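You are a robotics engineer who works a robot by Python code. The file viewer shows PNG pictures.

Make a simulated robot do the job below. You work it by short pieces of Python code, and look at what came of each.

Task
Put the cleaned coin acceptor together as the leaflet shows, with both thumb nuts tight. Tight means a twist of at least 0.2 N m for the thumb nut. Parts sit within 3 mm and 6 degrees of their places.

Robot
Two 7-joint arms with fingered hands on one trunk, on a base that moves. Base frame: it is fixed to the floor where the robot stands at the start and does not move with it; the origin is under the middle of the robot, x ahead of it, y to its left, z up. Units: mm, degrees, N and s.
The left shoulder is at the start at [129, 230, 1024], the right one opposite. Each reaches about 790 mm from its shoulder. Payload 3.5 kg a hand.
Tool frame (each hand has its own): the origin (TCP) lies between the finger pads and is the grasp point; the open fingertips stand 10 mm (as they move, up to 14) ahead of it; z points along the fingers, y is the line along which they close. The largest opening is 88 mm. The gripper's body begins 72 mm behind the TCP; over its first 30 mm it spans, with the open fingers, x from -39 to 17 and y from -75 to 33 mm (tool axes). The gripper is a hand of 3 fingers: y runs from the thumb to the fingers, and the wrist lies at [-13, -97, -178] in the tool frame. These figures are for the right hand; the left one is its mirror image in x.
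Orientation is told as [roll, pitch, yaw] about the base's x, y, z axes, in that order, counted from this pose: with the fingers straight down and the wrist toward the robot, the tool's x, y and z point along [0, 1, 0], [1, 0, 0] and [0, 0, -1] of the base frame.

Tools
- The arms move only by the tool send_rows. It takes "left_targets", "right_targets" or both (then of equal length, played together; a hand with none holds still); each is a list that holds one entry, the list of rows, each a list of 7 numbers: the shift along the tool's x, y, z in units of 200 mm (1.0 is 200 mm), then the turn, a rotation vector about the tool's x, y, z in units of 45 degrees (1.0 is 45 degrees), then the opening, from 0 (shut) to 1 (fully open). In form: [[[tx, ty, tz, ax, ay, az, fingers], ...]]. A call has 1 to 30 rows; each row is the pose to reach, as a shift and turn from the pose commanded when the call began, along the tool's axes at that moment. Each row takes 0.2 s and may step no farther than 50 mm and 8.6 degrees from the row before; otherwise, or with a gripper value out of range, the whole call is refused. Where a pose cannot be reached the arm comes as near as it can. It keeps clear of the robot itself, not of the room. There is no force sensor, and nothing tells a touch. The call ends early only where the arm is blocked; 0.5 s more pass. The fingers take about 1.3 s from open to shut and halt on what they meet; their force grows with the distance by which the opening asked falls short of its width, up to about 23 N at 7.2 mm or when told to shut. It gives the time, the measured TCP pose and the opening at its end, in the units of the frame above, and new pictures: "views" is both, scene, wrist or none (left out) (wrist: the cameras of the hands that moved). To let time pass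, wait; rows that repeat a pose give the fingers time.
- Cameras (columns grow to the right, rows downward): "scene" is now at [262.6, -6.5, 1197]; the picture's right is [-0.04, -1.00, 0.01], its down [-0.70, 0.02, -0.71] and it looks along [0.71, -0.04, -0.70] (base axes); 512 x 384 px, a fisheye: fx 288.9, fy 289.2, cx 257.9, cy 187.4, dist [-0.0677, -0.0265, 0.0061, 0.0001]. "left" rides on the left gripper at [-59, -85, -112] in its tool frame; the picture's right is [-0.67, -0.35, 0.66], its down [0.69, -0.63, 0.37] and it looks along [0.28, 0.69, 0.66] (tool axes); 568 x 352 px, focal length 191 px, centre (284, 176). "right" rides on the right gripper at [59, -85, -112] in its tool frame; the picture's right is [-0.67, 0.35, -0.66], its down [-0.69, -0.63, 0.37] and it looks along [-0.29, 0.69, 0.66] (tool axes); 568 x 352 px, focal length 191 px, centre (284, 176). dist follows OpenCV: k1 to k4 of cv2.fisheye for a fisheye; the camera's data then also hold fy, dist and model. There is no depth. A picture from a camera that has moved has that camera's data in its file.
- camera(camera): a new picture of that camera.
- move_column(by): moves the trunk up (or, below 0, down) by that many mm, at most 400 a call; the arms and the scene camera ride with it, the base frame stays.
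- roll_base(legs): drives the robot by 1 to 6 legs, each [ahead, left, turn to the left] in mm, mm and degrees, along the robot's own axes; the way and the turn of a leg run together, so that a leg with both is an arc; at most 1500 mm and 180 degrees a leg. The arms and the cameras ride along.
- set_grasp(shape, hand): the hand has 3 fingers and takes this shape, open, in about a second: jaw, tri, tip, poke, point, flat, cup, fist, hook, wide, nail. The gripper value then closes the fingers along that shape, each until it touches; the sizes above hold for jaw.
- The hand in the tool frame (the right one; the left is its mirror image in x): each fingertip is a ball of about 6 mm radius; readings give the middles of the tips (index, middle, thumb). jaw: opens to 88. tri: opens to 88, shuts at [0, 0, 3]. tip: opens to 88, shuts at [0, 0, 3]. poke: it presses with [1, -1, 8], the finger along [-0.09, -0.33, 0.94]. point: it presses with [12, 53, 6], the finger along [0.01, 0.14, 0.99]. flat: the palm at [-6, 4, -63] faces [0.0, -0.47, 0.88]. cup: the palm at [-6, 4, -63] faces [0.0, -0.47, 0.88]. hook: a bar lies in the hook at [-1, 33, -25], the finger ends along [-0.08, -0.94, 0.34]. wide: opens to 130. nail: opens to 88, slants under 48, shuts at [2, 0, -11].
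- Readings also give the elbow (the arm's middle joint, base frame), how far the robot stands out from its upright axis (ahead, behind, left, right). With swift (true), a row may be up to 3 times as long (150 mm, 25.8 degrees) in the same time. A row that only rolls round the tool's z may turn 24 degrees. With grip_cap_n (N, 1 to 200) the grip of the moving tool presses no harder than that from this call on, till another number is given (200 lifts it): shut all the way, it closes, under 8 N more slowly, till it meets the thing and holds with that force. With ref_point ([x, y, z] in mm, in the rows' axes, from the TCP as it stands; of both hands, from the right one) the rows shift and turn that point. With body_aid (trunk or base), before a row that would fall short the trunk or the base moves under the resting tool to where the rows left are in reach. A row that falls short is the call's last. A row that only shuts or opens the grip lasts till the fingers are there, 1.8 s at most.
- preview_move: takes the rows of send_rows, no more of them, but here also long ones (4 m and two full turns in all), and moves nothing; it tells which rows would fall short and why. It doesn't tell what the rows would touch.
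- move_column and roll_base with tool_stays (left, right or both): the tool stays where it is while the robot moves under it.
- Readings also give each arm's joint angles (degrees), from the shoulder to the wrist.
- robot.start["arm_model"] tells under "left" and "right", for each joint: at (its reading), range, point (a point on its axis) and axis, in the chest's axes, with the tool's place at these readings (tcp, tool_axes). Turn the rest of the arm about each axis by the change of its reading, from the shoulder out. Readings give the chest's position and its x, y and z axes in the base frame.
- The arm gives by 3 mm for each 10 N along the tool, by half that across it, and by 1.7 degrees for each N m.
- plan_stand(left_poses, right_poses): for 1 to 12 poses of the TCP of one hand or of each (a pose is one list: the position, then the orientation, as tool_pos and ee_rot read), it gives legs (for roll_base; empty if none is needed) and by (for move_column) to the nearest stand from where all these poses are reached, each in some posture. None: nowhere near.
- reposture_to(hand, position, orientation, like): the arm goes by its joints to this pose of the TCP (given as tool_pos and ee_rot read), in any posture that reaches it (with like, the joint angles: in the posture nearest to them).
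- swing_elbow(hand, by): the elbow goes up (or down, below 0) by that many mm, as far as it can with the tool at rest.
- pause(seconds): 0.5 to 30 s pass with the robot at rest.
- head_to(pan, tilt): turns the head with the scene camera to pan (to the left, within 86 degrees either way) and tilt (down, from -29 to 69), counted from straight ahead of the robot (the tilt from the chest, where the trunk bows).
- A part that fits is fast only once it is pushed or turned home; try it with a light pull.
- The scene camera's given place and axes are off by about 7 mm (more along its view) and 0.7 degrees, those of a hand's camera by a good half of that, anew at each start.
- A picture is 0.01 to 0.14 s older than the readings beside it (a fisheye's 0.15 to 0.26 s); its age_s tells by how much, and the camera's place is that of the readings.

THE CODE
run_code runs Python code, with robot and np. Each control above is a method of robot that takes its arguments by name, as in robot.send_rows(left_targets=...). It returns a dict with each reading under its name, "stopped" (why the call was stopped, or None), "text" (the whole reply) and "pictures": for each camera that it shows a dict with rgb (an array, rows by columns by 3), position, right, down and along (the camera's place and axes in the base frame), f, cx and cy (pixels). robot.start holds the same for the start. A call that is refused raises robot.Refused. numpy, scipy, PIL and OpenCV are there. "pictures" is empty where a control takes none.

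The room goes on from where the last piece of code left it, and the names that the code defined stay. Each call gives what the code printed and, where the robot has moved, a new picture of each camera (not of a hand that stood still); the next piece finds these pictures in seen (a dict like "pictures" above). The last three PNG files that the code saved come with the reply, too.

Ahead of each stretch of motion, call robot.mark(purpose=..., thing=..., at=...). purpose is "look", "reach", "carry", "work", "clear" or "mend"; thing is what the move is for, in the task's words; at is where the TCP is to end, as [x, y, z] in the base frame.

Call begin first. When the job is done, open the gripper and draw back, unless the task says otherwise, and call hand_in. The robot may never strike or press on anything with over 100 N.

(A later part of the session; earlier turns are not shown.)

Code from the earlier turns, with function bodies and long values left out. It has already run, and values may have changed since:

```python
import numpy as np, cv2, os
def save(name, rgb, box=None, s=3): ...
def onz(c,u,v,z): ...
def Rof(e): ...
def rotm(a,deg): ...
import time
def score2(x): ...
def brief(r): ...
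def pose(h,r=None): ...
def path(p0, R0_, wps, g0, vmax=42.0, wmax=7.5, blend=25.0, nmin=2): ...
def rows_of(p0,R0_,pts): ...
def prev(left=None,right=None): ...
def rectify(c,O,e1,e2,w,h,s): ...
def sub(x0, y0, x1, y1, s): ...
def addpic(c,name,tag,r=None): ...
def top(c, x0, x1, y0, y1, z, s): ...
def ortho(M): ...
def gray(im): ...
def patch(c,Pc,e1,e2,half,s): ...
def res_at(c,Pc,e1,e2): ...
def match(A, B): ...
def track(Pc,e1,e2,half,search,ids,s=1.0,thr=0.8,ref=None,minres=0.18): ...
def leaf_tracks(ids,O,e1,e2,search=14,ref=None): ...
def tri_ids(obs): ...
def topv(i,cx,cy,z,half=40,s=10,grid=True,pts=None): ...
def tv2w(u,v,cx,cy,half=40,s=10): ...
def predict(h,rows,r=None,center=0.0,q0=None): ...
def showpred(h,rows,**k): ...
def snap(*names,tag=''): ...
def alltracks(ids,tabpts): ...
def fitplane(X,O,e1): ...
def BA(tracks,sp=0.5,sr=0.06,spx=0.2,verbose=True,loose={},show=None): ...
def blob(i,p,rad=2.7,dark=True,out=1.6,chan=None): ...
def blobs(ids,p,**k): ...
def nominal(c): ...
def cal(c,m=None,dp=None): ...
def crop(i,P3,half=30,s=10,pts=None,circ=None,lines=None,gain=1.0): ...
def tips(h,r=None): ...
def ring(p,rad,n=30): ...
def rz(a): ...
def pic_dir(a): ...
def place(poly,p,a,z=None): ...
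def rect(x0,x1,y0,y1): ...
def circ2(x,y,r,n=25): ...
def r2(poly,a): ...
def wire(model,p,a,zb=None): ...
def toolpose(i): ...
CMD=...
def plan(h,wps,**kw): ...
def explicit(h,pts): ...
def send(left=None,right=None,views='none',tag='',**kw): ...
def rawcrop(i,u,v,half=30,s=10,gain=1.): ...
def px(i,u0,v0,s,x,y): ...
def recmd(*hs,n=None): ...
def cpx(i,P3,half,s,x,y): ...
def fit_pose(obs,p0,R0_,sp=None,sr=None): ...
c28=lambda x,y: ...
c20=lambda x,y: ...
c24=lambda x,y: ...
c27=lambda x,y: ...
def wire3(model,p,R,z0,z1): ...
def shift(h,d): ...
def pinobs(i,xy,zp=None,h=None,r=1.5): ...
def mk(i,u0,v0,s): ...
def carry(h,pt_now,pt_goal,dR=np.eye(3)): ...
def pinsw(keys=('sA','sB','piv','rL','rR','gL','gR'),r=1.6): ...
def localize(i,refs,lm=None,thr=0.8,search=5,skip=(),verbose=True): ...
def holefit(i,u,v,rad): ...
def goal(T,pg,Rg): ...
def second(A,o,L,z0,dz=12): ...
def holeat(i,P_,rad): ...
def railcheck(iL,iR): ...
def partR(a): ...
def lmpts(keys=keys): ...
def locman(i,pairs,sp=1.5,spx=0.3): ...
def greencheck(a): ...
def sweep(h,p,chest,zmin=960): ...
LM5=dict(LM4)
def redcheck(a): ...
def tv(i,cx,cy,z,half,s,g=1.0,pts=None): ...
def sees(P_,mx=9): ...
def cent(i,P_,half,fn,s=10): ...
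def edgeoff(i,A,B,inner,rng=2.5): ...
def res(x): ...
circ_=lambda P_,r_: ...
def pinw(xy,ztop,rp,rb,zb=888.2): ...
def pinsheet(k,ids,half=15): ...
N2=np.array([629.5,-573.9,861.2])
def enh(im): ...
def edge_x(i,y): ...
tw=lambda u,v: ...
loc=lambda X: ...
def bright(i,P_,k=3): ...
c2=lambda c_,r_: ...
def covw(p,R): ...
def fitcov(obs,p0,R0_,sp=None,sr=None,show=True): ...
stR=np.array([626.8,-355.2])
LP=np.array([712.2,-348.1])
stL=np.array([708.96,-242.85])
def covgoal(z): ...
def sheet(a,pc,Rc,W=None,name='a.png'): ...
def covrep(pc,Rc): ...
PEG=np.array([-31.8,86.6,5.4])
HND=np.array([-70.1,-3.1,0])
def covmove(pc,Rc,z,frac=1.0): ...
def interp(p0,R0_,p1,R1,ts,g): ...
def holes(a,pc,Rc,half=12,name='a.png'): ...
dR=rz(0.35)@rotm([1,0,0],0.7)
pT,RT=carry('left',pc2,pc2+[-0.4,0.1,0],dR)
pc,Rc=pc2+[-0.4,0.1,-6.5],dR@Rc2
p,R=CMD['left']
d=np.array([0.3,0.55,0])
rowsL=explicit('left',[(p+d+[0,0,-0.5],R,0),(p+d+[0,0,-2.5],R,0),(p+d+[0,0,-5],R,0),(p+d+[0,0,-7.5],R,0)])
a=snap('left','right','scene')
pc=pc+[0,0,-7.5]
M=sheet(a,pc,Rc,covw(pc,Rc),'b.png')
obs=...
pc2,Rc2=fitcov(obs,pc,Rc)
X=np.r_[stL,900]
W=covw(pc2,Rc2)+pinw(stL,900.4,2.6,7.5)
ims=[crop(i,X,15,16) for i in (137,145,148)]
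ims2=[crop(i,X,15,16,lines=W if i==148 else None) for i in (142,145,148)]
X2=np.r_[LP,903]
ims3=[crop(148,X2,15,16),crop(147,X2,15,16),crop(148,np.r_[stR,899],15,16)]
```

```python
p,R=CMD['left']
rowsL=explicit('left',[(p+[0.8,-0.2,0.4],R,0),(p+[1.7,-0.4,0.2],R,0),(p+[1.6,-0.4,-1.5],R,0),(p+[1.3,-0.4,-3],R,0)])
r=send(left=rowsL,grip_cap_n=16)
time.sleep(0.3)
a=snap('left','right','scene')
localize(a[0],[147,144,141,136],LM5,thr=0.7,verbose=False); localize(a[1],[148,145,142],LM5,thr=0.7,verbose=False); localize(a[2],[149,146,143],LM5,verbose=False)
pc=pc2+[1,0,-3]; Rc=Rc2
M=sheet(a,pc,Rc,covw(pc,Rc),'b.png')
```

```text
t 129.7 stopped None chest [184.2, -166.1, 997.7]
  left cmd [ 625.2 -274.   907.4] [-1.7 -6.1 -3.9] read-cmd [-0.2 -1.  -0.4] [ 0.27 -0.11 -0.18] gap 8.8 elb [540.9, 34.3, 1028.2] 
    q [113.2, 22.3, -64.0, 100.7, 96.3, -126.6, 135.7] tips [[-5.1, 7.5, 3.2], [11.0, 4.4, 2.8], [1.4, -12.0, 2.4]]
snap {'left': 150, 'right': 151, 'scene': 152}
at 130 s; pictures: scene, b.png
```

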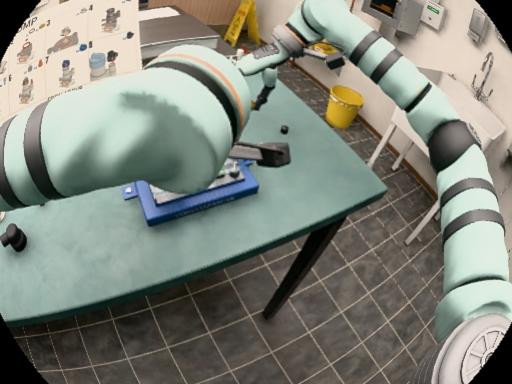

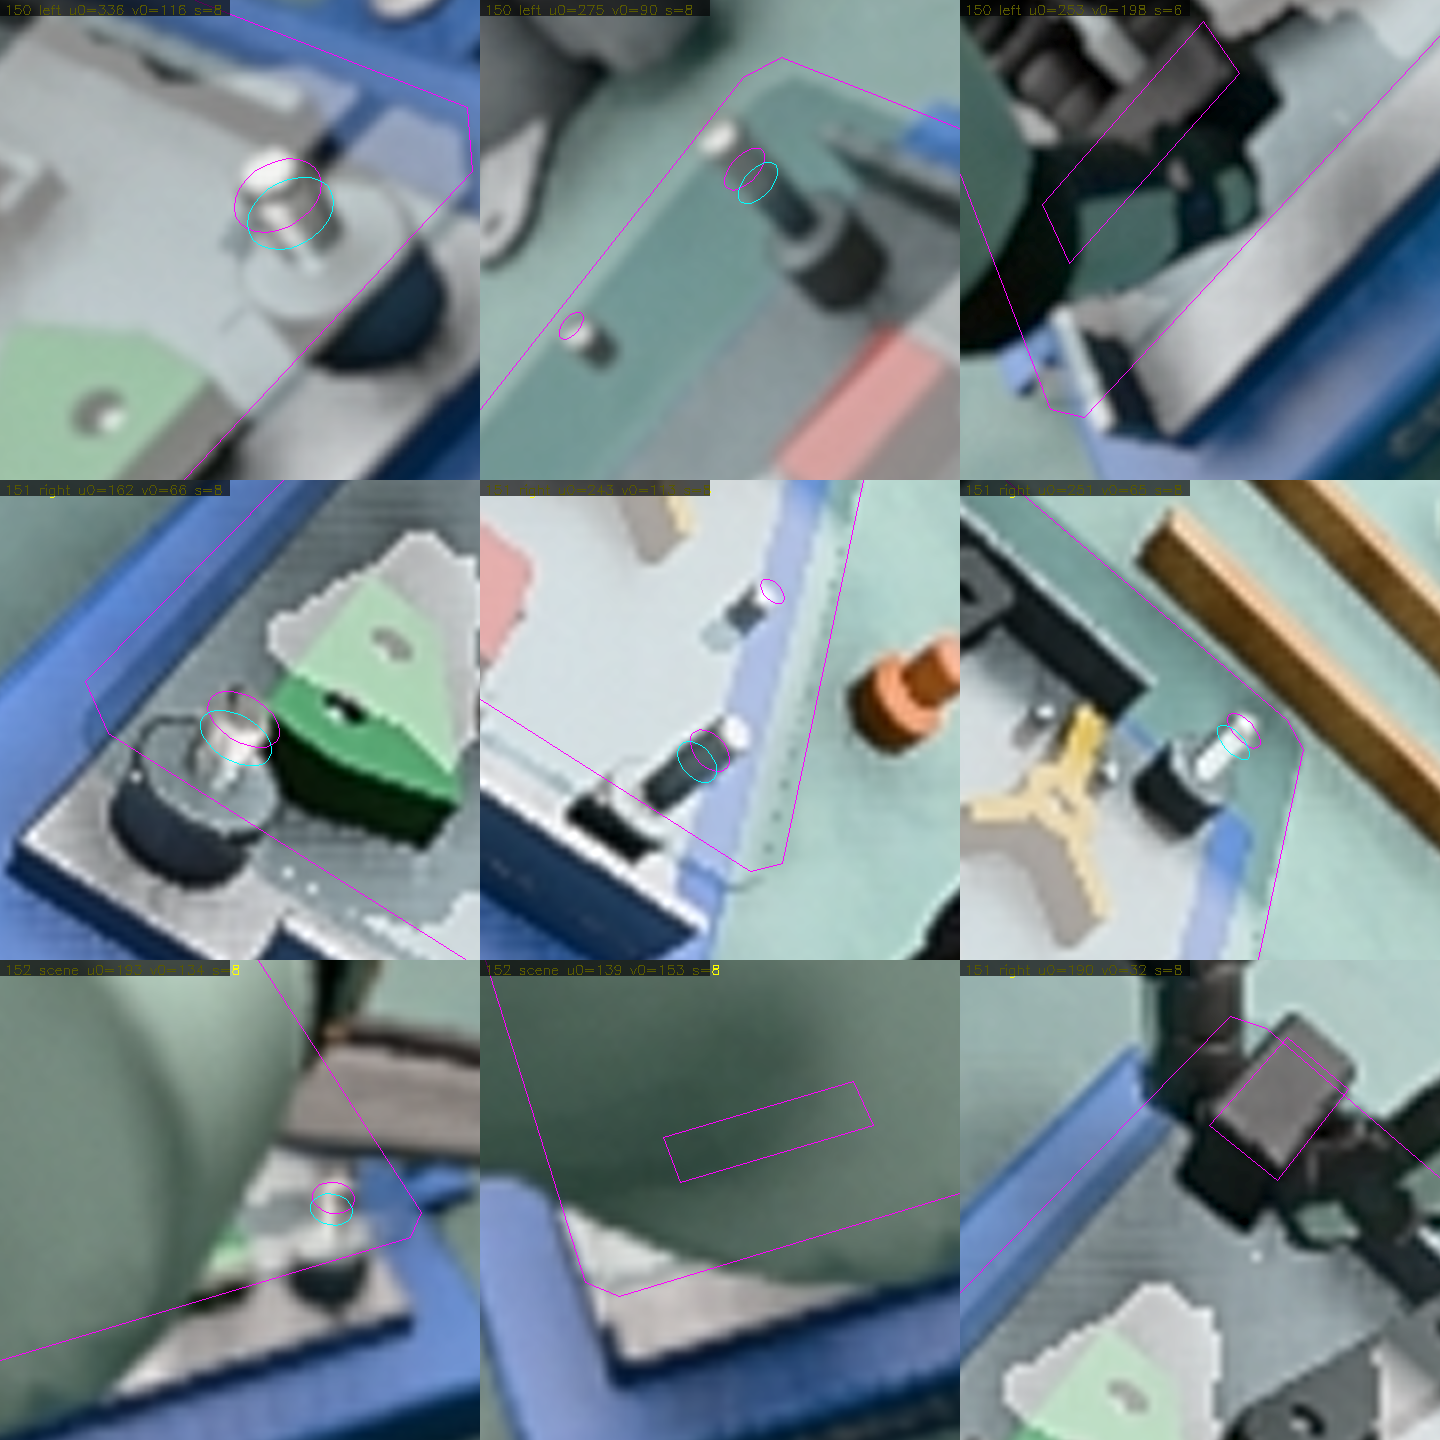

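```python
p,R=CMD['left']
rowsL=explicit('left',[(p+[0,0,-2],R,0),(p+[-0.2,0,-4.2],R,0),(p+[-0.3,0,-5.5],R,0),(p+[-0.3,0,-5.5],R,0.25)])
r=send(left=rowsL,grip_cap_n=16)
time.sleep(0.3)
a=snap('left','right','scene')
localize(a[0],[150,147,144,141],LM5,thr=0.7,verbose=False); localize(a[1],[151,148,145],LM5,thr=0.7,verbose=False); localize(a[2],[152,149,146],LM5,verbose=False)
pc,Rc,_=covgoal(891.6)
M=sheet(a,pc,Rc,covw(pc,Rc),'b.png')
```

```text
t 131.7 stopped None chest [184.3, -166.0, 997.7]
  left cmd [ 624.9 -274.   901.9] [-1.7 -6.1 -3.9] read-cmd [ 0.9 -1.4  0.3] [ 0.26 -0.21 -0.18] gap 23.6 elb [540.4, 34.9, 1023.9] 
    q [112.6, 22.2, -64.5, 101.0, 95.3, -126.2, 135.8] tips [[-4.4, 16.9, 2.9], [9.1, 17.2, 3.9], [0.3, -21.6, 2.7]]
snap {'left': 153, 'right': 154, 'scene': 155}
at 132 s; pictures: scene, left, b.png
```

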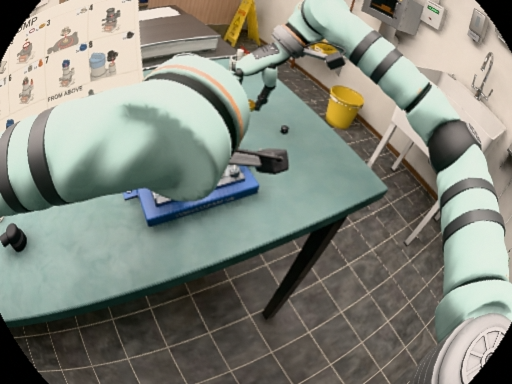

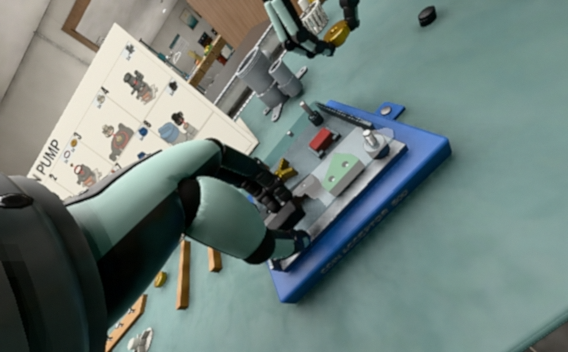

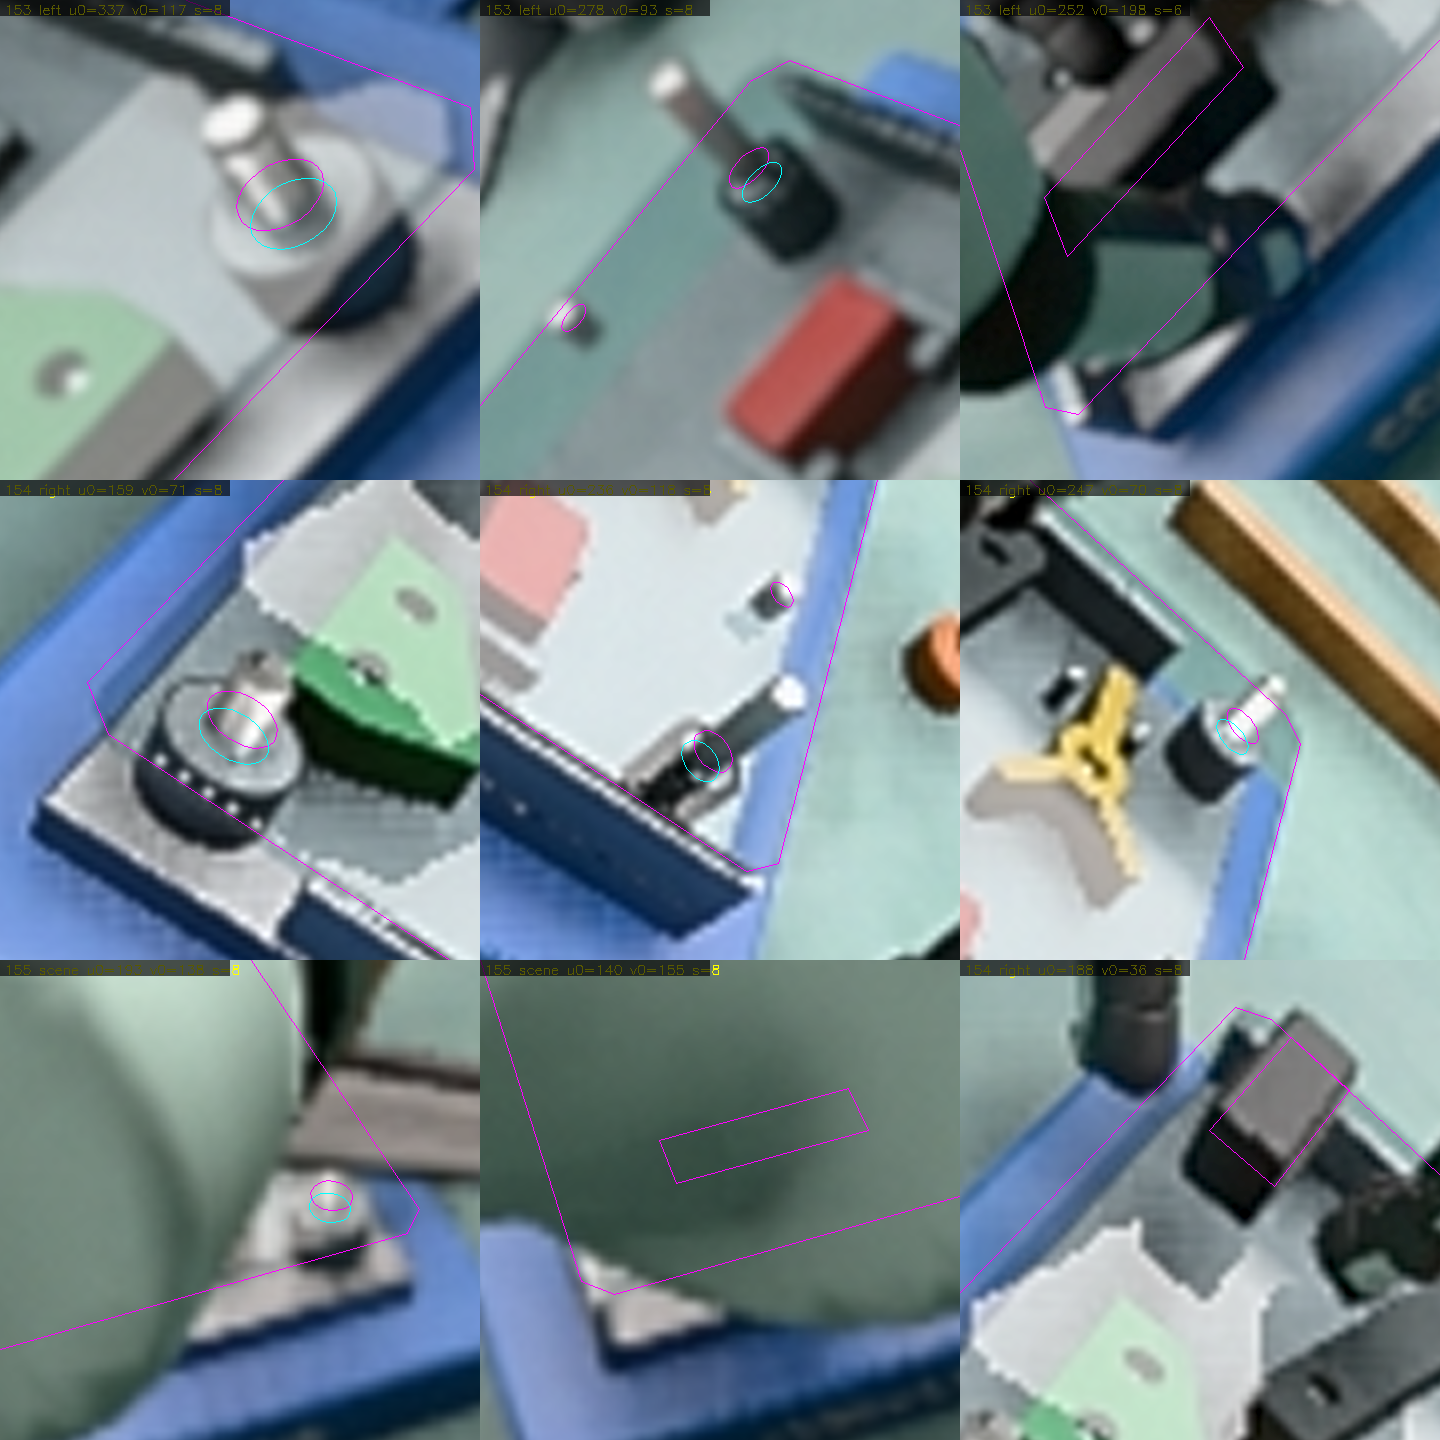

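```python
pt,Rt=toolpose(154); Pn=pt+Rt@np.array([-2,0.3,-0.5])
def nutw(P_,R=np.eye(3),H=10,r_=13):
    t=np.linspace(0,2*np.pi,40); C=np.c_[np.cos(t),np.sin(t),np.zeros(40)]
    return [P_+r_*C@R.T,P_+3.65*C@R.T,(P_+(r_*C-[0,0,H])@R.T,(0,255,255))]
W=nutw(Pn); print(Pn)
save('a.png',np.vstack([np.hstack([crop(154,Pn,24,15,lines=W),crop(153,Pn,24,15,gain=1.2,lines=W)]),np.hstack([crop(137,Pn,24,15),crop(136,Pn,24,15,gain=1.2,lines=W)])]),None,1)
```

```text
[ 736.36 -418.9   918.29]
at 132 s; pictures: a.png
```

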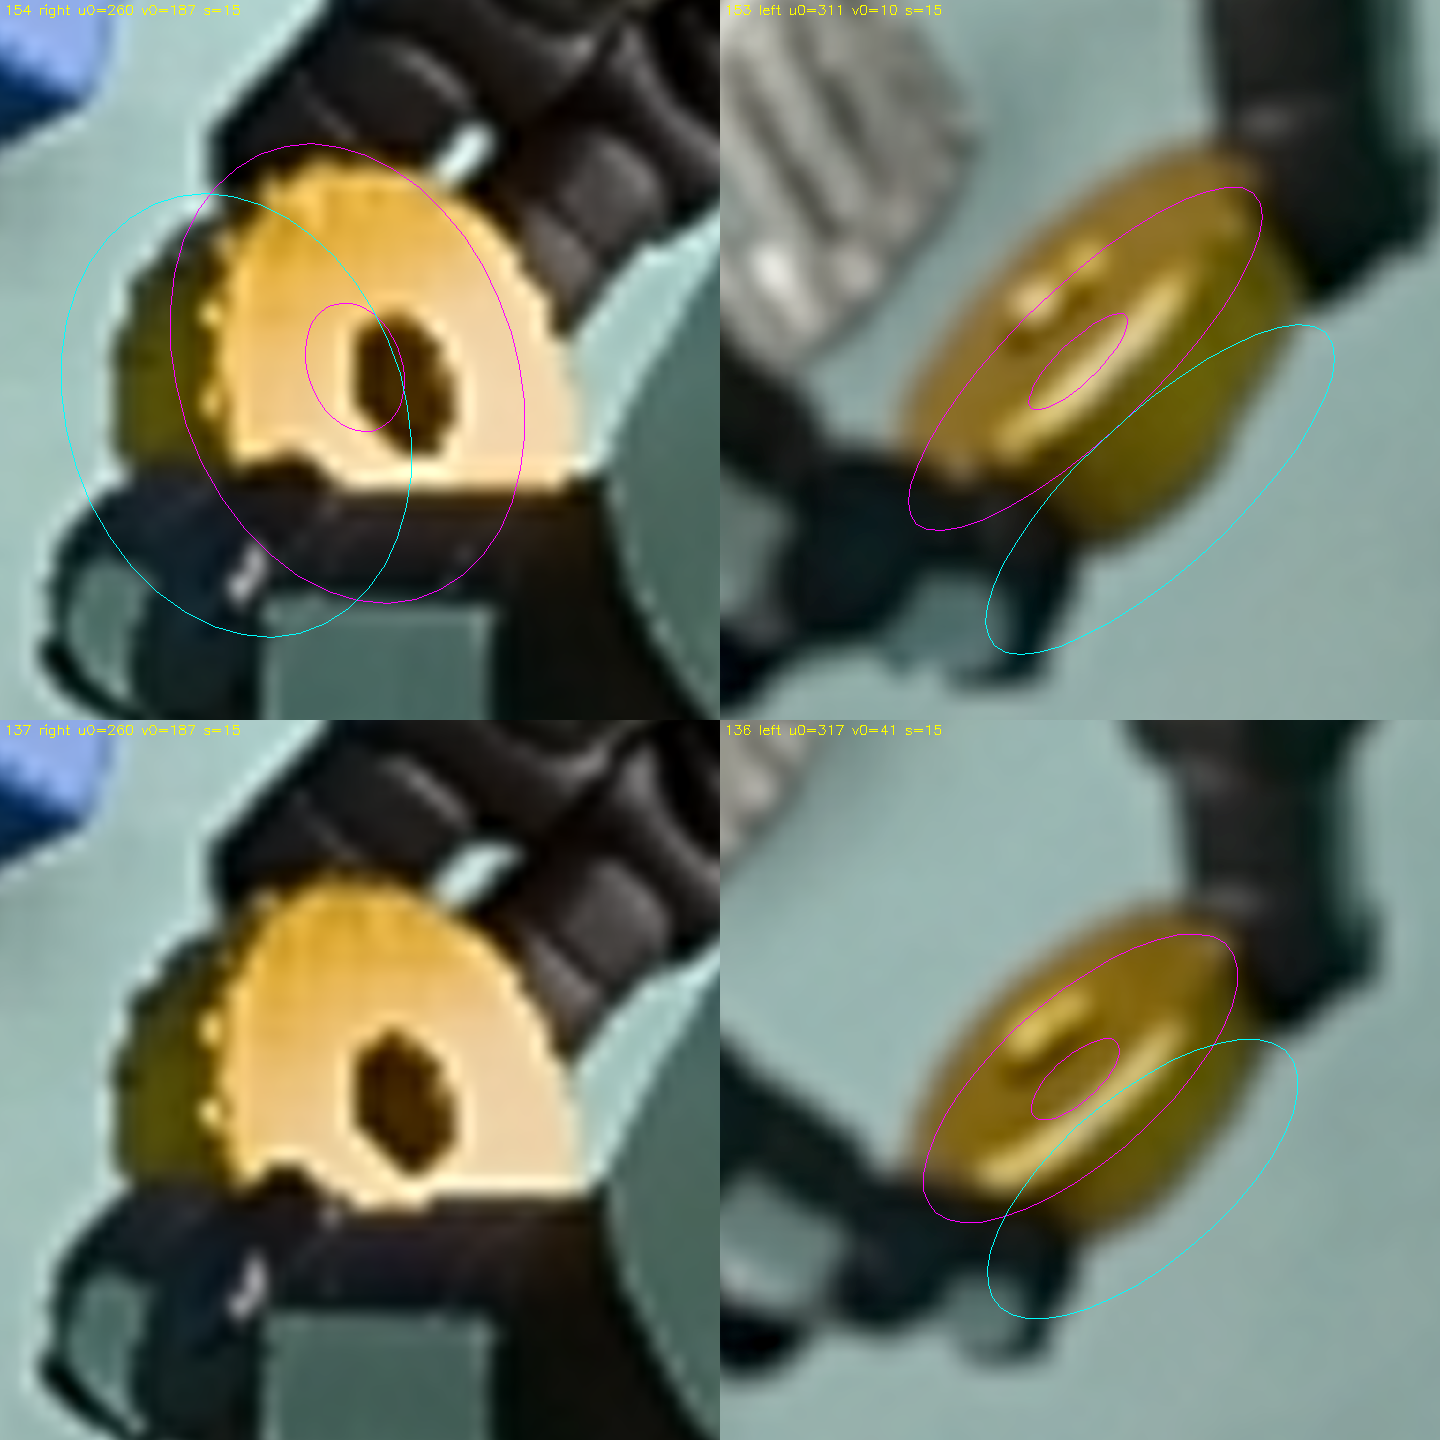

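```python
for o in ([(154,260+404/15,187+385/15),(153,311+(1058-720)/15,10+303/15)],[(137,260+404/15,187+(1103-720)/15),(136,317+(1047-720)/15,41+(1038-720)/15)]):
    X,e=tri_ids(o); pt,Rt=toolpose(o[0][0]); print(X,e,Rt.T@(X-pt))
pt,Rt=toolpose(154); Pn,_=tri_ids([(154,260+404/15,187+385/15),(153,311+(1058-720)/15,10+303/15)])
def nutw(P_,R=np.eye(3),H=8.5,r_=13,H2=13,r2=7.5):
    t=np.linspace(0,2*np.pi,40); C=np.c_[np.cos(t),np.sin(t),np.zeros(40)]
    return [P_+r_*C@R.T,P_+3.65*C@R.T,(P_+(r_*C-[0,0,H])@R.T,(0,255,255)),(P_+(r2*C-[0,0,H2])@R.T,(255,0,0))]
W=nutw(Pn)
Xt,_=tri_ids([(126,246+(1089-720)/15,192+323/15),(123,283+228/15,327+236/15)]); W2=nutw(onz(cal(126),246+(1089-720)/15,192+323/15,863.5))
save('a.png',np.vstack([np.hstack([crop(154,Pn,24,15,lines=W),crop(153,Pn,24,15,gain=1.2,lines=W)]),np.hstack([crop(126,N2,24,15,lines=W2),crop(153,Pn,24,15,gain=1.6)])]),None,1)
```

```text
[ 737.69 -420.26  921.35] [array([-0.,  0.]), array([-0., -0.])] [-3.58 -0.76 -3.56]
[ 738.23 -419.84  921.07] [array([ 0.3, -0.1]), array([0.2, 0. ])] [-3.83 -0.27 -3.44]
at 132 s; pictures: a.png
```

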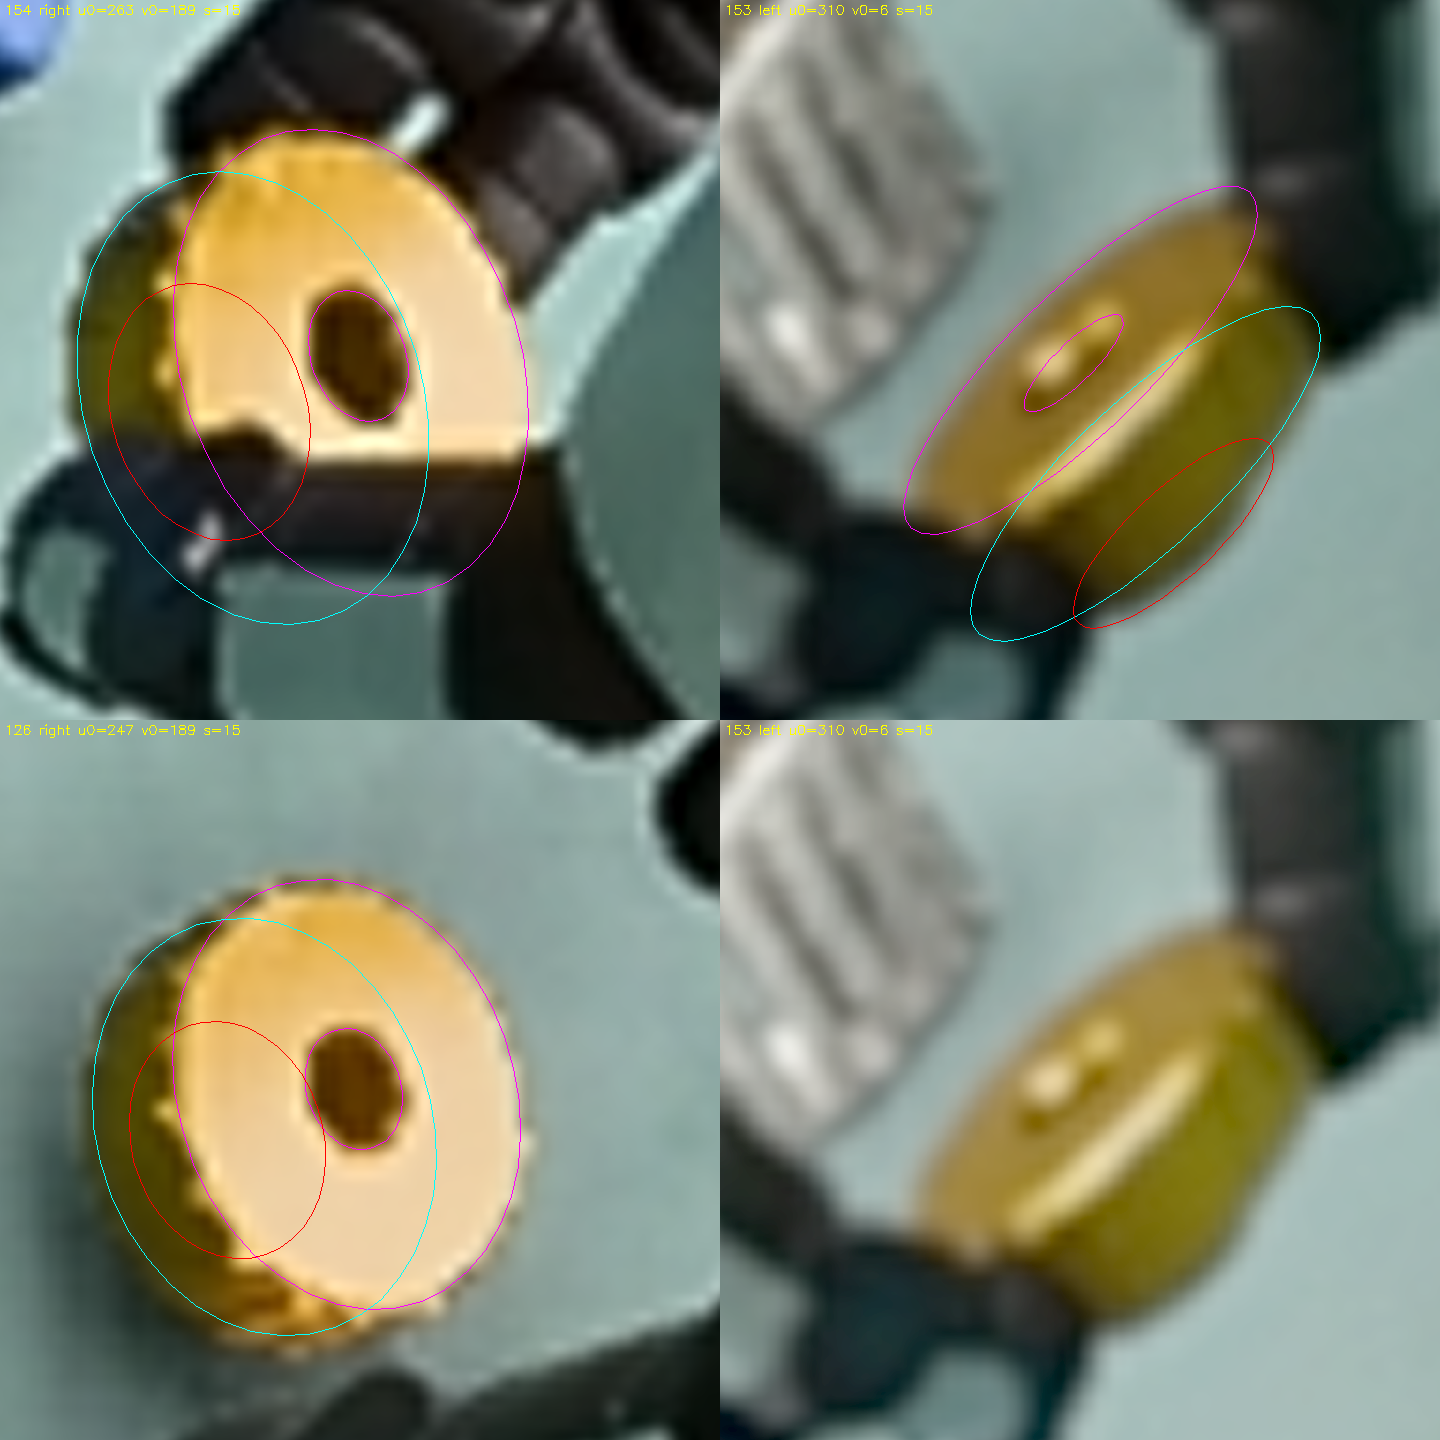

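```python
NT={'right':np.array([-3.7,-0.5,-3.5])}
def nutpose(h,xy,ztop,yaw):
    R=Rof([0,0,yaw]); return np.r_[xy,ztop]-R@NT[h],R
N1=np.array([779,45.5,864.])
save('a.png',np.hstack([crop(i,N1,12,15,lines=nutw(N1)) for i in (153,136,154,127)]),None,1)
p0,R0_=nutpose('right',stR,917.5,100)
rowsR=plan('right',[(np.array([690,-392,926.]),Rof([0,0,88]),0),(p0+[0,0,4],R0_,0),(p0,R0_,0,8)],vmax=22)
pts=[nutpose('right',stR,910,y)+(0,) for y in np.arange(92,-90,-8)]
rows2=rowsR+explicit('right',pts)
o=predict('right',rows2)
for x,y in zip(o[len(rowsR)-1:],np.arange(100,-90,-8)): print(y,x[0].round(),round(x[1],1),x[2].round())
print(prev(None,rows2[:30]))
```

```text
100 [ 89.  77. -47. 101. 155. -98. -22.] 0.0 [ 439. -630. 1020.]
92 [ 87.  79. -47. 105. 149. -91. -17.] 0.0 [ 428. -638. 1020.]
84 [ 86.  81. -47. 108. 144. -85. -11.] 0.0 [ 419. -645. 1025.]
76 [ 86.  84. -47. 111. 139. -79.  -4.] 0.0 [ 410. -650. 1030.]
68 [ 87.  86. -48. 115. 133. -75.   4.] 0.0 [ 402. -654. 1036.]
60 [ 88.  87. -50. 118. 127. -72.  14.] 0.0 [ 396. -657. 1042.]
52 [ 89.  88. -51. 121. 120. -70.  25.] 0.0 [ 392. -658. 1048.]
44 [ 91.  89. -53. 124. 114. -71.  37.] 0.0 [ 391. -658. 1052.]
36 [ 93.  89. -55. 126. 109. -73.  50.] 0.0 [ 392. -657. 1056.]
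28 [ 95.  88. -56. 128. 105. -77.  63.] 0.0 [ 396. -654. 1059.]
20 [ 98.  87. -58. 129. 102. -82.  76.] 0.0 [ 402. -649. 1062.]
12 [100.  86. -61. 131. 101. -88.  88.] 0.0 [ 410. -644. 1065.]
4 [103.  84. -63. 131. 101. -95. 101.] 0.0 [ 419. -636. 1069.]
-4 [ 107.   82.  -66.  131.  103. -102.  113.] 0.0 [ 429. -627. 1074.]
-12 [ 110.   79.  -70.  131.  106. -109.  125.] 0.0 [ 438. -617. 1081.]
-20 [ 114.   77.  -74.  130.  110. -115.  136.] 0.0 [ 447. -606. 1089.]
-28 [ 118.   74.  -78.  128.  114. -120.  148.] 0.0 [ 455. -594. 1098.]
-36 [ 122.   72.  -82.  126.  119. -124.  158.] 0.0 [ 462. -581. 1109.]
-44 [ 125.   70.  -87.  124.  125. -128.  168.] 0.0 [ 467. -568. 1121.]
-52 [ 138.   66. -103.  121.  126. -119.  170.] 0.0 [ 459. -545. 1162.]
-60 [ 150.   60. -119.  118.  129. -108.  170.] 0.0 [ 448. -511. 1202.]
-68 [ 158.   54. -130.  114.  134. -100.  170.] 0.0 [ 439. -477. 1229.]
-76 [ 162.   47. -138.  111.  141.  -94.  169.] 0.0 [ 431. -443. 1246.]
-84 [ 164.   42. -144.  107.  148.  -92.  170.] 0.0 [ 428. -417. 1253.]
30 rows: right hand would fall short: row 20, 21, 22, 23, 24, 25, 26, 27, 28, 29, 30 (row 20: the arm would meet the other arm; short by 0.0 mm and 4.0 degrees; the last pose is in reach with the trunk moved by -50.0 mm; with body_aid the robot looks for a place from which the rows are in reach)
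right fingertips at the last pose, as now bent (base frame): [[639.0, -365.0, 904.0], [625.0, -371.0, 904.0], [627.0, -339.0, 905.0]]
right hand would fall short: row 20, 21, 22, 23, 24, 25, 26, 27, 28, 29, 30 (row 20: the arm would meet the other arm; short by 0.0 mm and 4.0 degrees; the last pose is in reach with the trunk moved by -50.0 mm; with body_aid the robot looks for a place from which the rows are in reach)
right fingertips at the last pose, as now bent (base frame): [[639.0, -365.0, 904.0], [625.0, -371.0, 904.0], [627.0, -339.0, 905.0]]
at 132 s; pictures: scene, a.png
```

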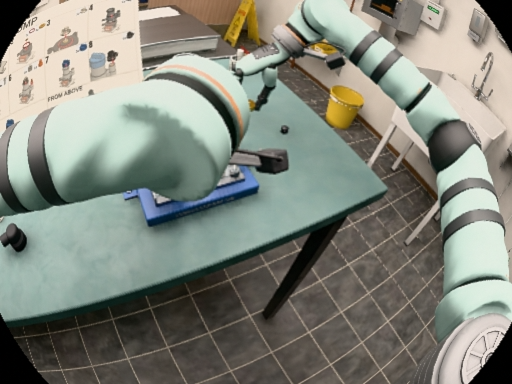

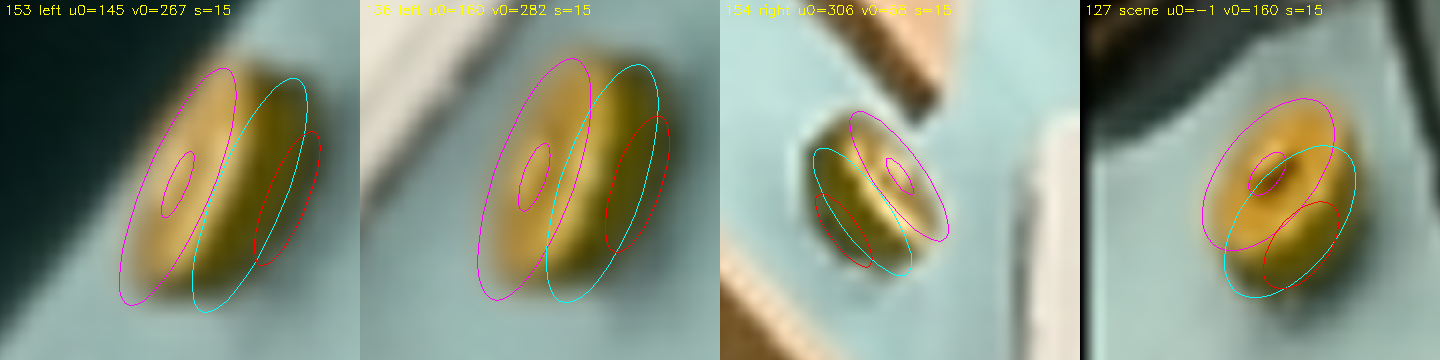

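```python
N1=np.array([779.5,44.2,864.]); NT['left']=np.array([3.2,-0.3,-3.0])
pN1,RN1=nutpose('left',N1[:2],864,10)
p,R=CMD['left']
rowsL=plan('left',[(p+[0,0,38],R,0.27),(np.array([700,-110,950.]),Rof([0,0,3]),0.5),(pN1+[-5,-8,55],RN1,0.54),(pN1+[0,0,22],RN1,0.52,20)],vmax=42)
p0,R0_=nutpose('right',stR,917.5,102)
rr=plan('right',[(np.array([690,-392,926.]),Rof([0,0,88]),0),(p0+[0,0,5],R0_,0),(p0,R0_,0,6)],vmax=20)
rowsR=[[0,0,0,0,0,0,0]]*(len(rowsL)-len(rr))+rr
print(len(rowsL),len(rr)); showpred('left',rowsL); print(prev(rowsL,rowsR))
```

```text
12 9
left pred q [  88.   55.  -42.   93.   87. -111.   92.] err 0.0 elbow end [495. 233. 968.] min elbow z 968
12 rows: every row is in reach
left fingertips at the last pose, as now bent (base frame): [[798.0, 38.0, 880.0], [795.0, 52.0, 879.0], [759.0, 37.0, 880.0]]
right fingertips at the last pose, as now bent (base frame): [[614.0, -345.0, 911.0], [629.0, -340.0, 911.0], [625.0, -372.0, 912.0]]
every row is in reach
left fingertips at the last pose, as now bent (base frame): [[798.0, 38.0, 880.0], [795.0, 52.0, 879.0], [759.0, 37.0, 880.0]]
right fingertips at the last pose, as now bent (base frame): [[614.0, -345.0, 911.0], [629.0, -340.0, 911.0], [625.0, -372.0, 912.0]]
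at 132 s; pictures: scene
```

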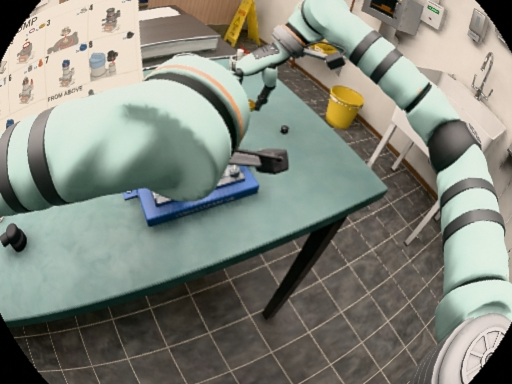

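```python
pp=np.array([CMD['left'][0]+CMD['left'][1]@np.array(w[:3])*200 for w in rowsL]); print(pp.round(1))
assert all((q[2]>918) or np.linalg.norm(q[:2]-CMD['left'][0][:2])<3 for q in pp[:5])
robot.mark(purpose='carry',thing='thumb nut (front stud); left hand clears the cover and reaches for the other nut',at=p0.round().tolist())
r=send(left=rowsL,right=rowsR,grip_cap_n=16)
time.sleep(0.3)
a=snap('left','right','scene')
localize(a[1],[154,151,137,78,69],LM5,thr=0.7); localize(a[2],[155,135,132,127],LM5)
pt,Rt=toolpose(a[1]); Pn=pt+Rt@NT['right']; print('nut',Pn,Pn[:2]-stR)
W=nutw(Pn)+pinw(stR,900.7,2.6,7.5,888.7)
save('a.png',np.vstack([np.hstack([crop(a[1],Pn-[0,0,12],36,10,lines=W),crop(a[2],Pn-[0,0,12],24,15,lines=W)]),np.hstack([crop(a[0],N1,24,15,gain=1.2,lines=nutw(N1)),crop(a[1],Pn-[0,0,12],36,10)])]),None,1)
```

```text
[[ 625.1 -273.6  922.1]
 [ 635.  -251.9  941.1]
 [ 652.2 -214.4  943.5]
 [ 669.4 -176.8  945.9]
 [ 686.6 -139.2  948.2]
 [ 704.4 -102.1  947.2]
 [ 723.2  -66.   939.6]
 [ 742.1  -30.1  931. ]
 [ 761.     5.8  922.5]
 [ 774.8   31.8  910.7]
 [ 778.9   38.8  892.5]
 [ 780.4   41.1  883. ]]
t 135.3 stopped None chest [185.2, -165.5, 994.8]
  left cmd [780.4  41.1 883. ] [ 0.  0. 10.] read-cmd [-0.1 -1.  -0.9] [-0.02  0.1  -0.1 ] gap 45.8 elb [494.0, 235.1, 969.1] 
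    q [88.5, 56.3, -43.6, 93.8, 87.8, -110.8, 93.3] tips [[-5.1, 29.9, 3.1], [9.7, 28.6, 2.8], [0.5, -29.4, 2.2]]
  right cmd [ 623.1 -355.5  914. ] [  0.   0. 102.] read-cmd [-1.4  1.   1.2] [0.1  0.02 0.  ] gap 16.4 elb [438.9, -630.8, 1019.3] 
    q [90.3, 76.6, -48.7, 100.4, 156.7, -98.8, -23.3] tips [[4.3, 11.6, 3.4], [-7.9, 14.2, 3.2], [-0.2, -15.8, 1.8]]
snap {'left': 156, 'right': 157, 'scene': 158}
157 right dp [-0.33  1.03  0.71  0.04 -0.01 -0.03] {'tabR': 0.9, 'bFL': 0.3, 'bFR': 0.6, 'pFR': 0.4, 'long': 0.1, 'pFL': 1.2, 'knob': 0.6}
   tool [ 622.49 -354.72  914.08] [  0.    -0.1  102.09] tool-cmd [-0.59  0.76  0.08]
158 scene dp [-0.15 -0.3  -0.03  0.01 -0.01  0.03] {'tabL': 0.2, 'bFL': 0.0, 'bFR': 0.1, 'pFR': 0.3, 'stL': 0.2, 'bBL': 0.1, 'pFL': 0.1, 'knob': 0.1, 'gLh': 0.0, 'gRh': 0.6, 'rLh': 0.2, 'rRh': 0.9, 'pivh': 0.2}
nut [ 626.21 -354.44  917.58] [-0.59  0.76]
at 135 s; pictures: scene, right, left, a.png
```

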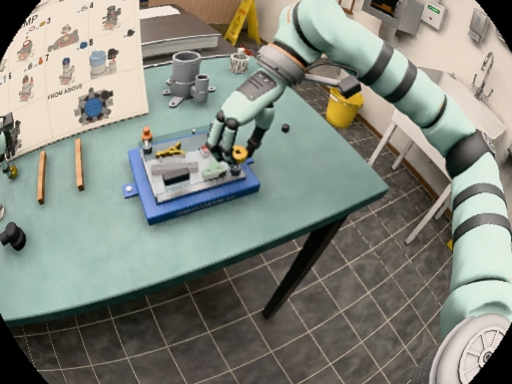

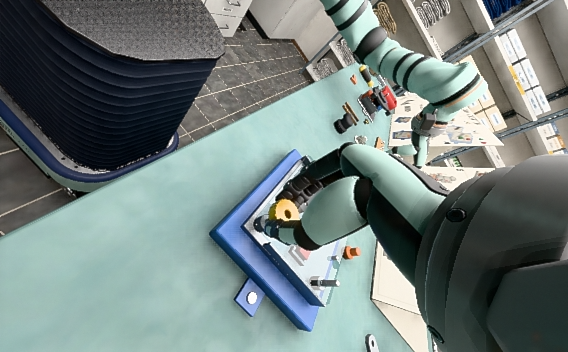

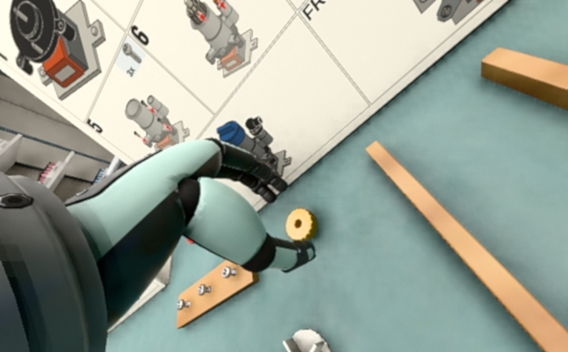

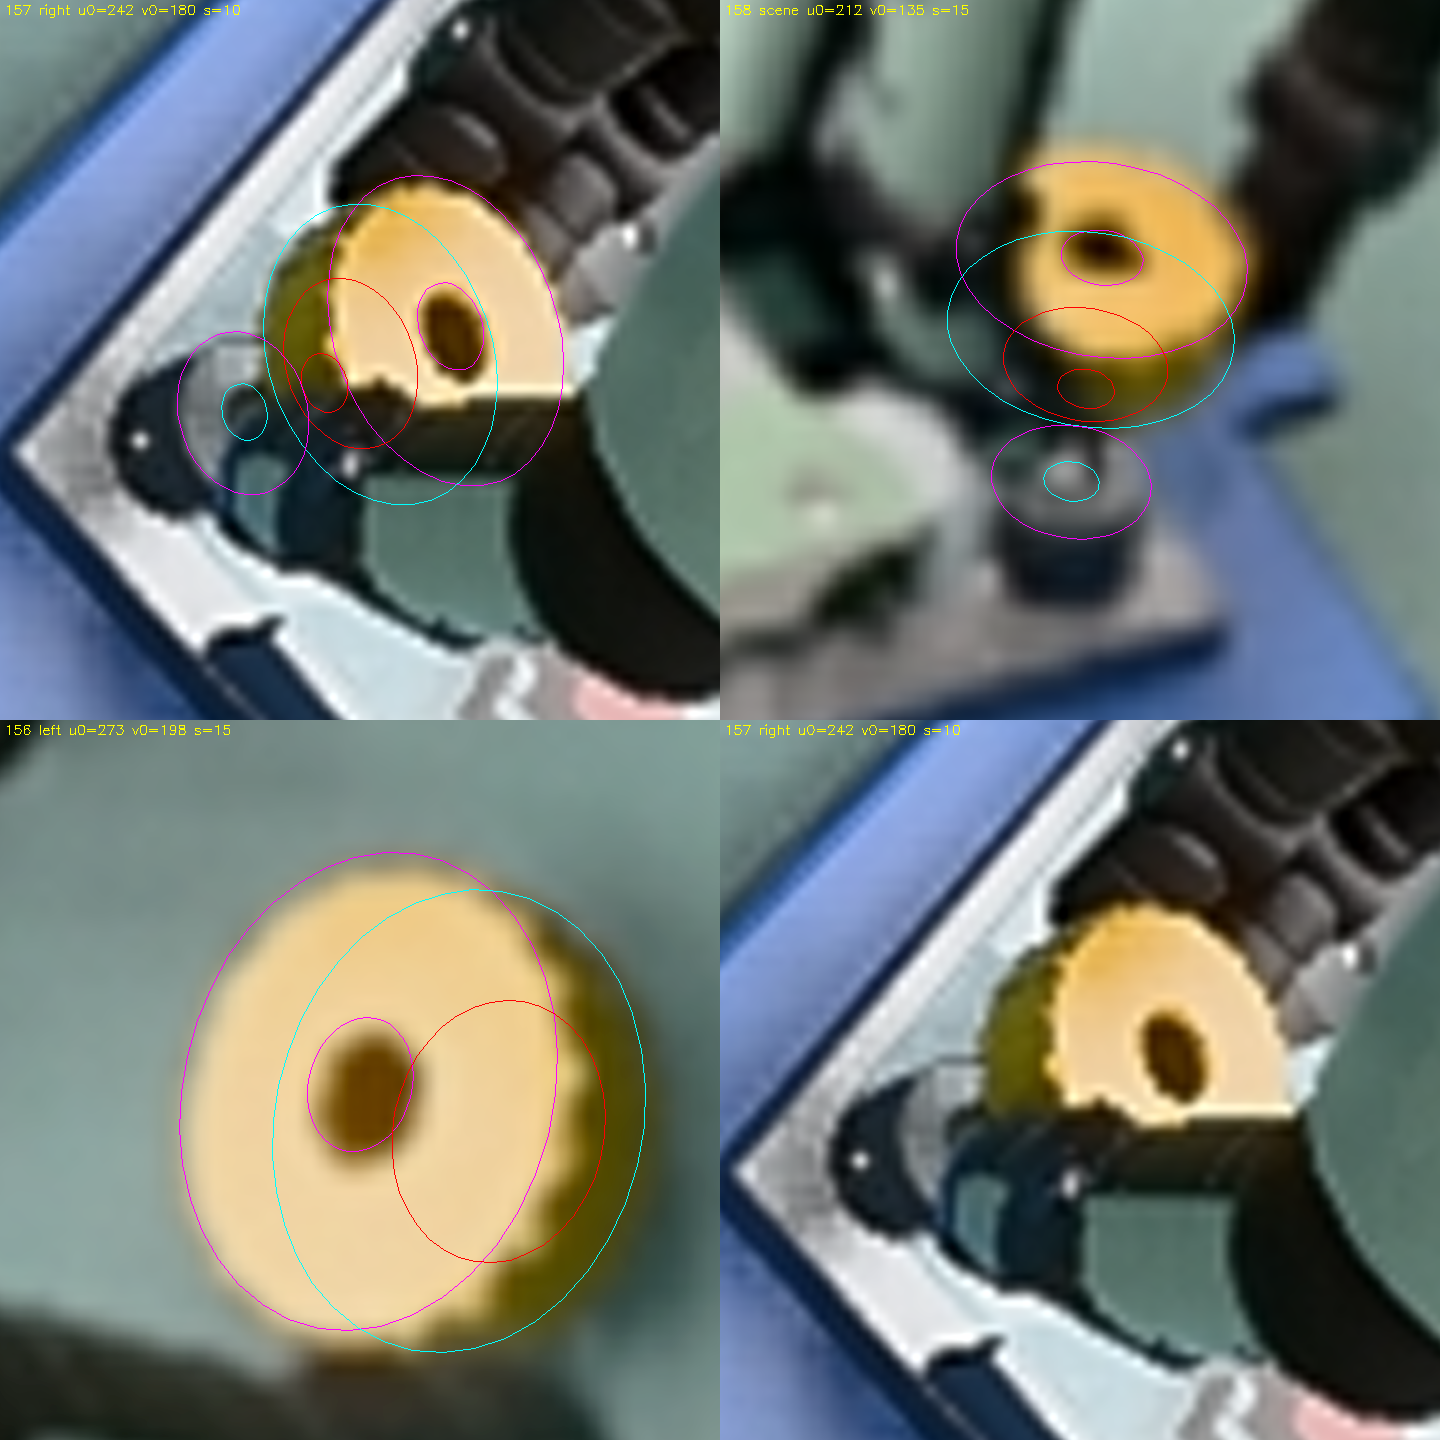

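```python
X,e=tri_ids([(157,242+452/10,180+338/10),(158,212+(1107-720)/15,135+252/15)]); print(X,e,X[:2]-stR,Rt.T@(X-pt))
print(onz(cal(157),242+452/10,180+338/10,917.6)[:2]-stR)
X1=onz(cal(156),273+372/15,198+(1098-720)/15,864); print(X1,toolpose(156)[0]-CMD['left'][0])
save('a.png',np.hstack([tv(157,627,-355,888.7,24,15,pts=[stR]),tv(158,627,-355,888.7,24,15,pts=[stR])]),None,1)
save('b.png',np.hstack([tv(157,627,-355,917.6,24,15,pts=[stR]),tv(158,627,-355,917.6,24,15,pts=[stR])]),None,1)
```

```text
[ 626.9  -355.18  917.52] [array([-0.1, -0. ]), array([-0. , -0.1])] [0.1  0.02] [-4.22 -1.37 -3.44]
[0.17 0.03]
[778.34  43.68 864.  ] [-0.07 -1.08 -0.96]
at 135 s; pictures: a.png, b.png
```

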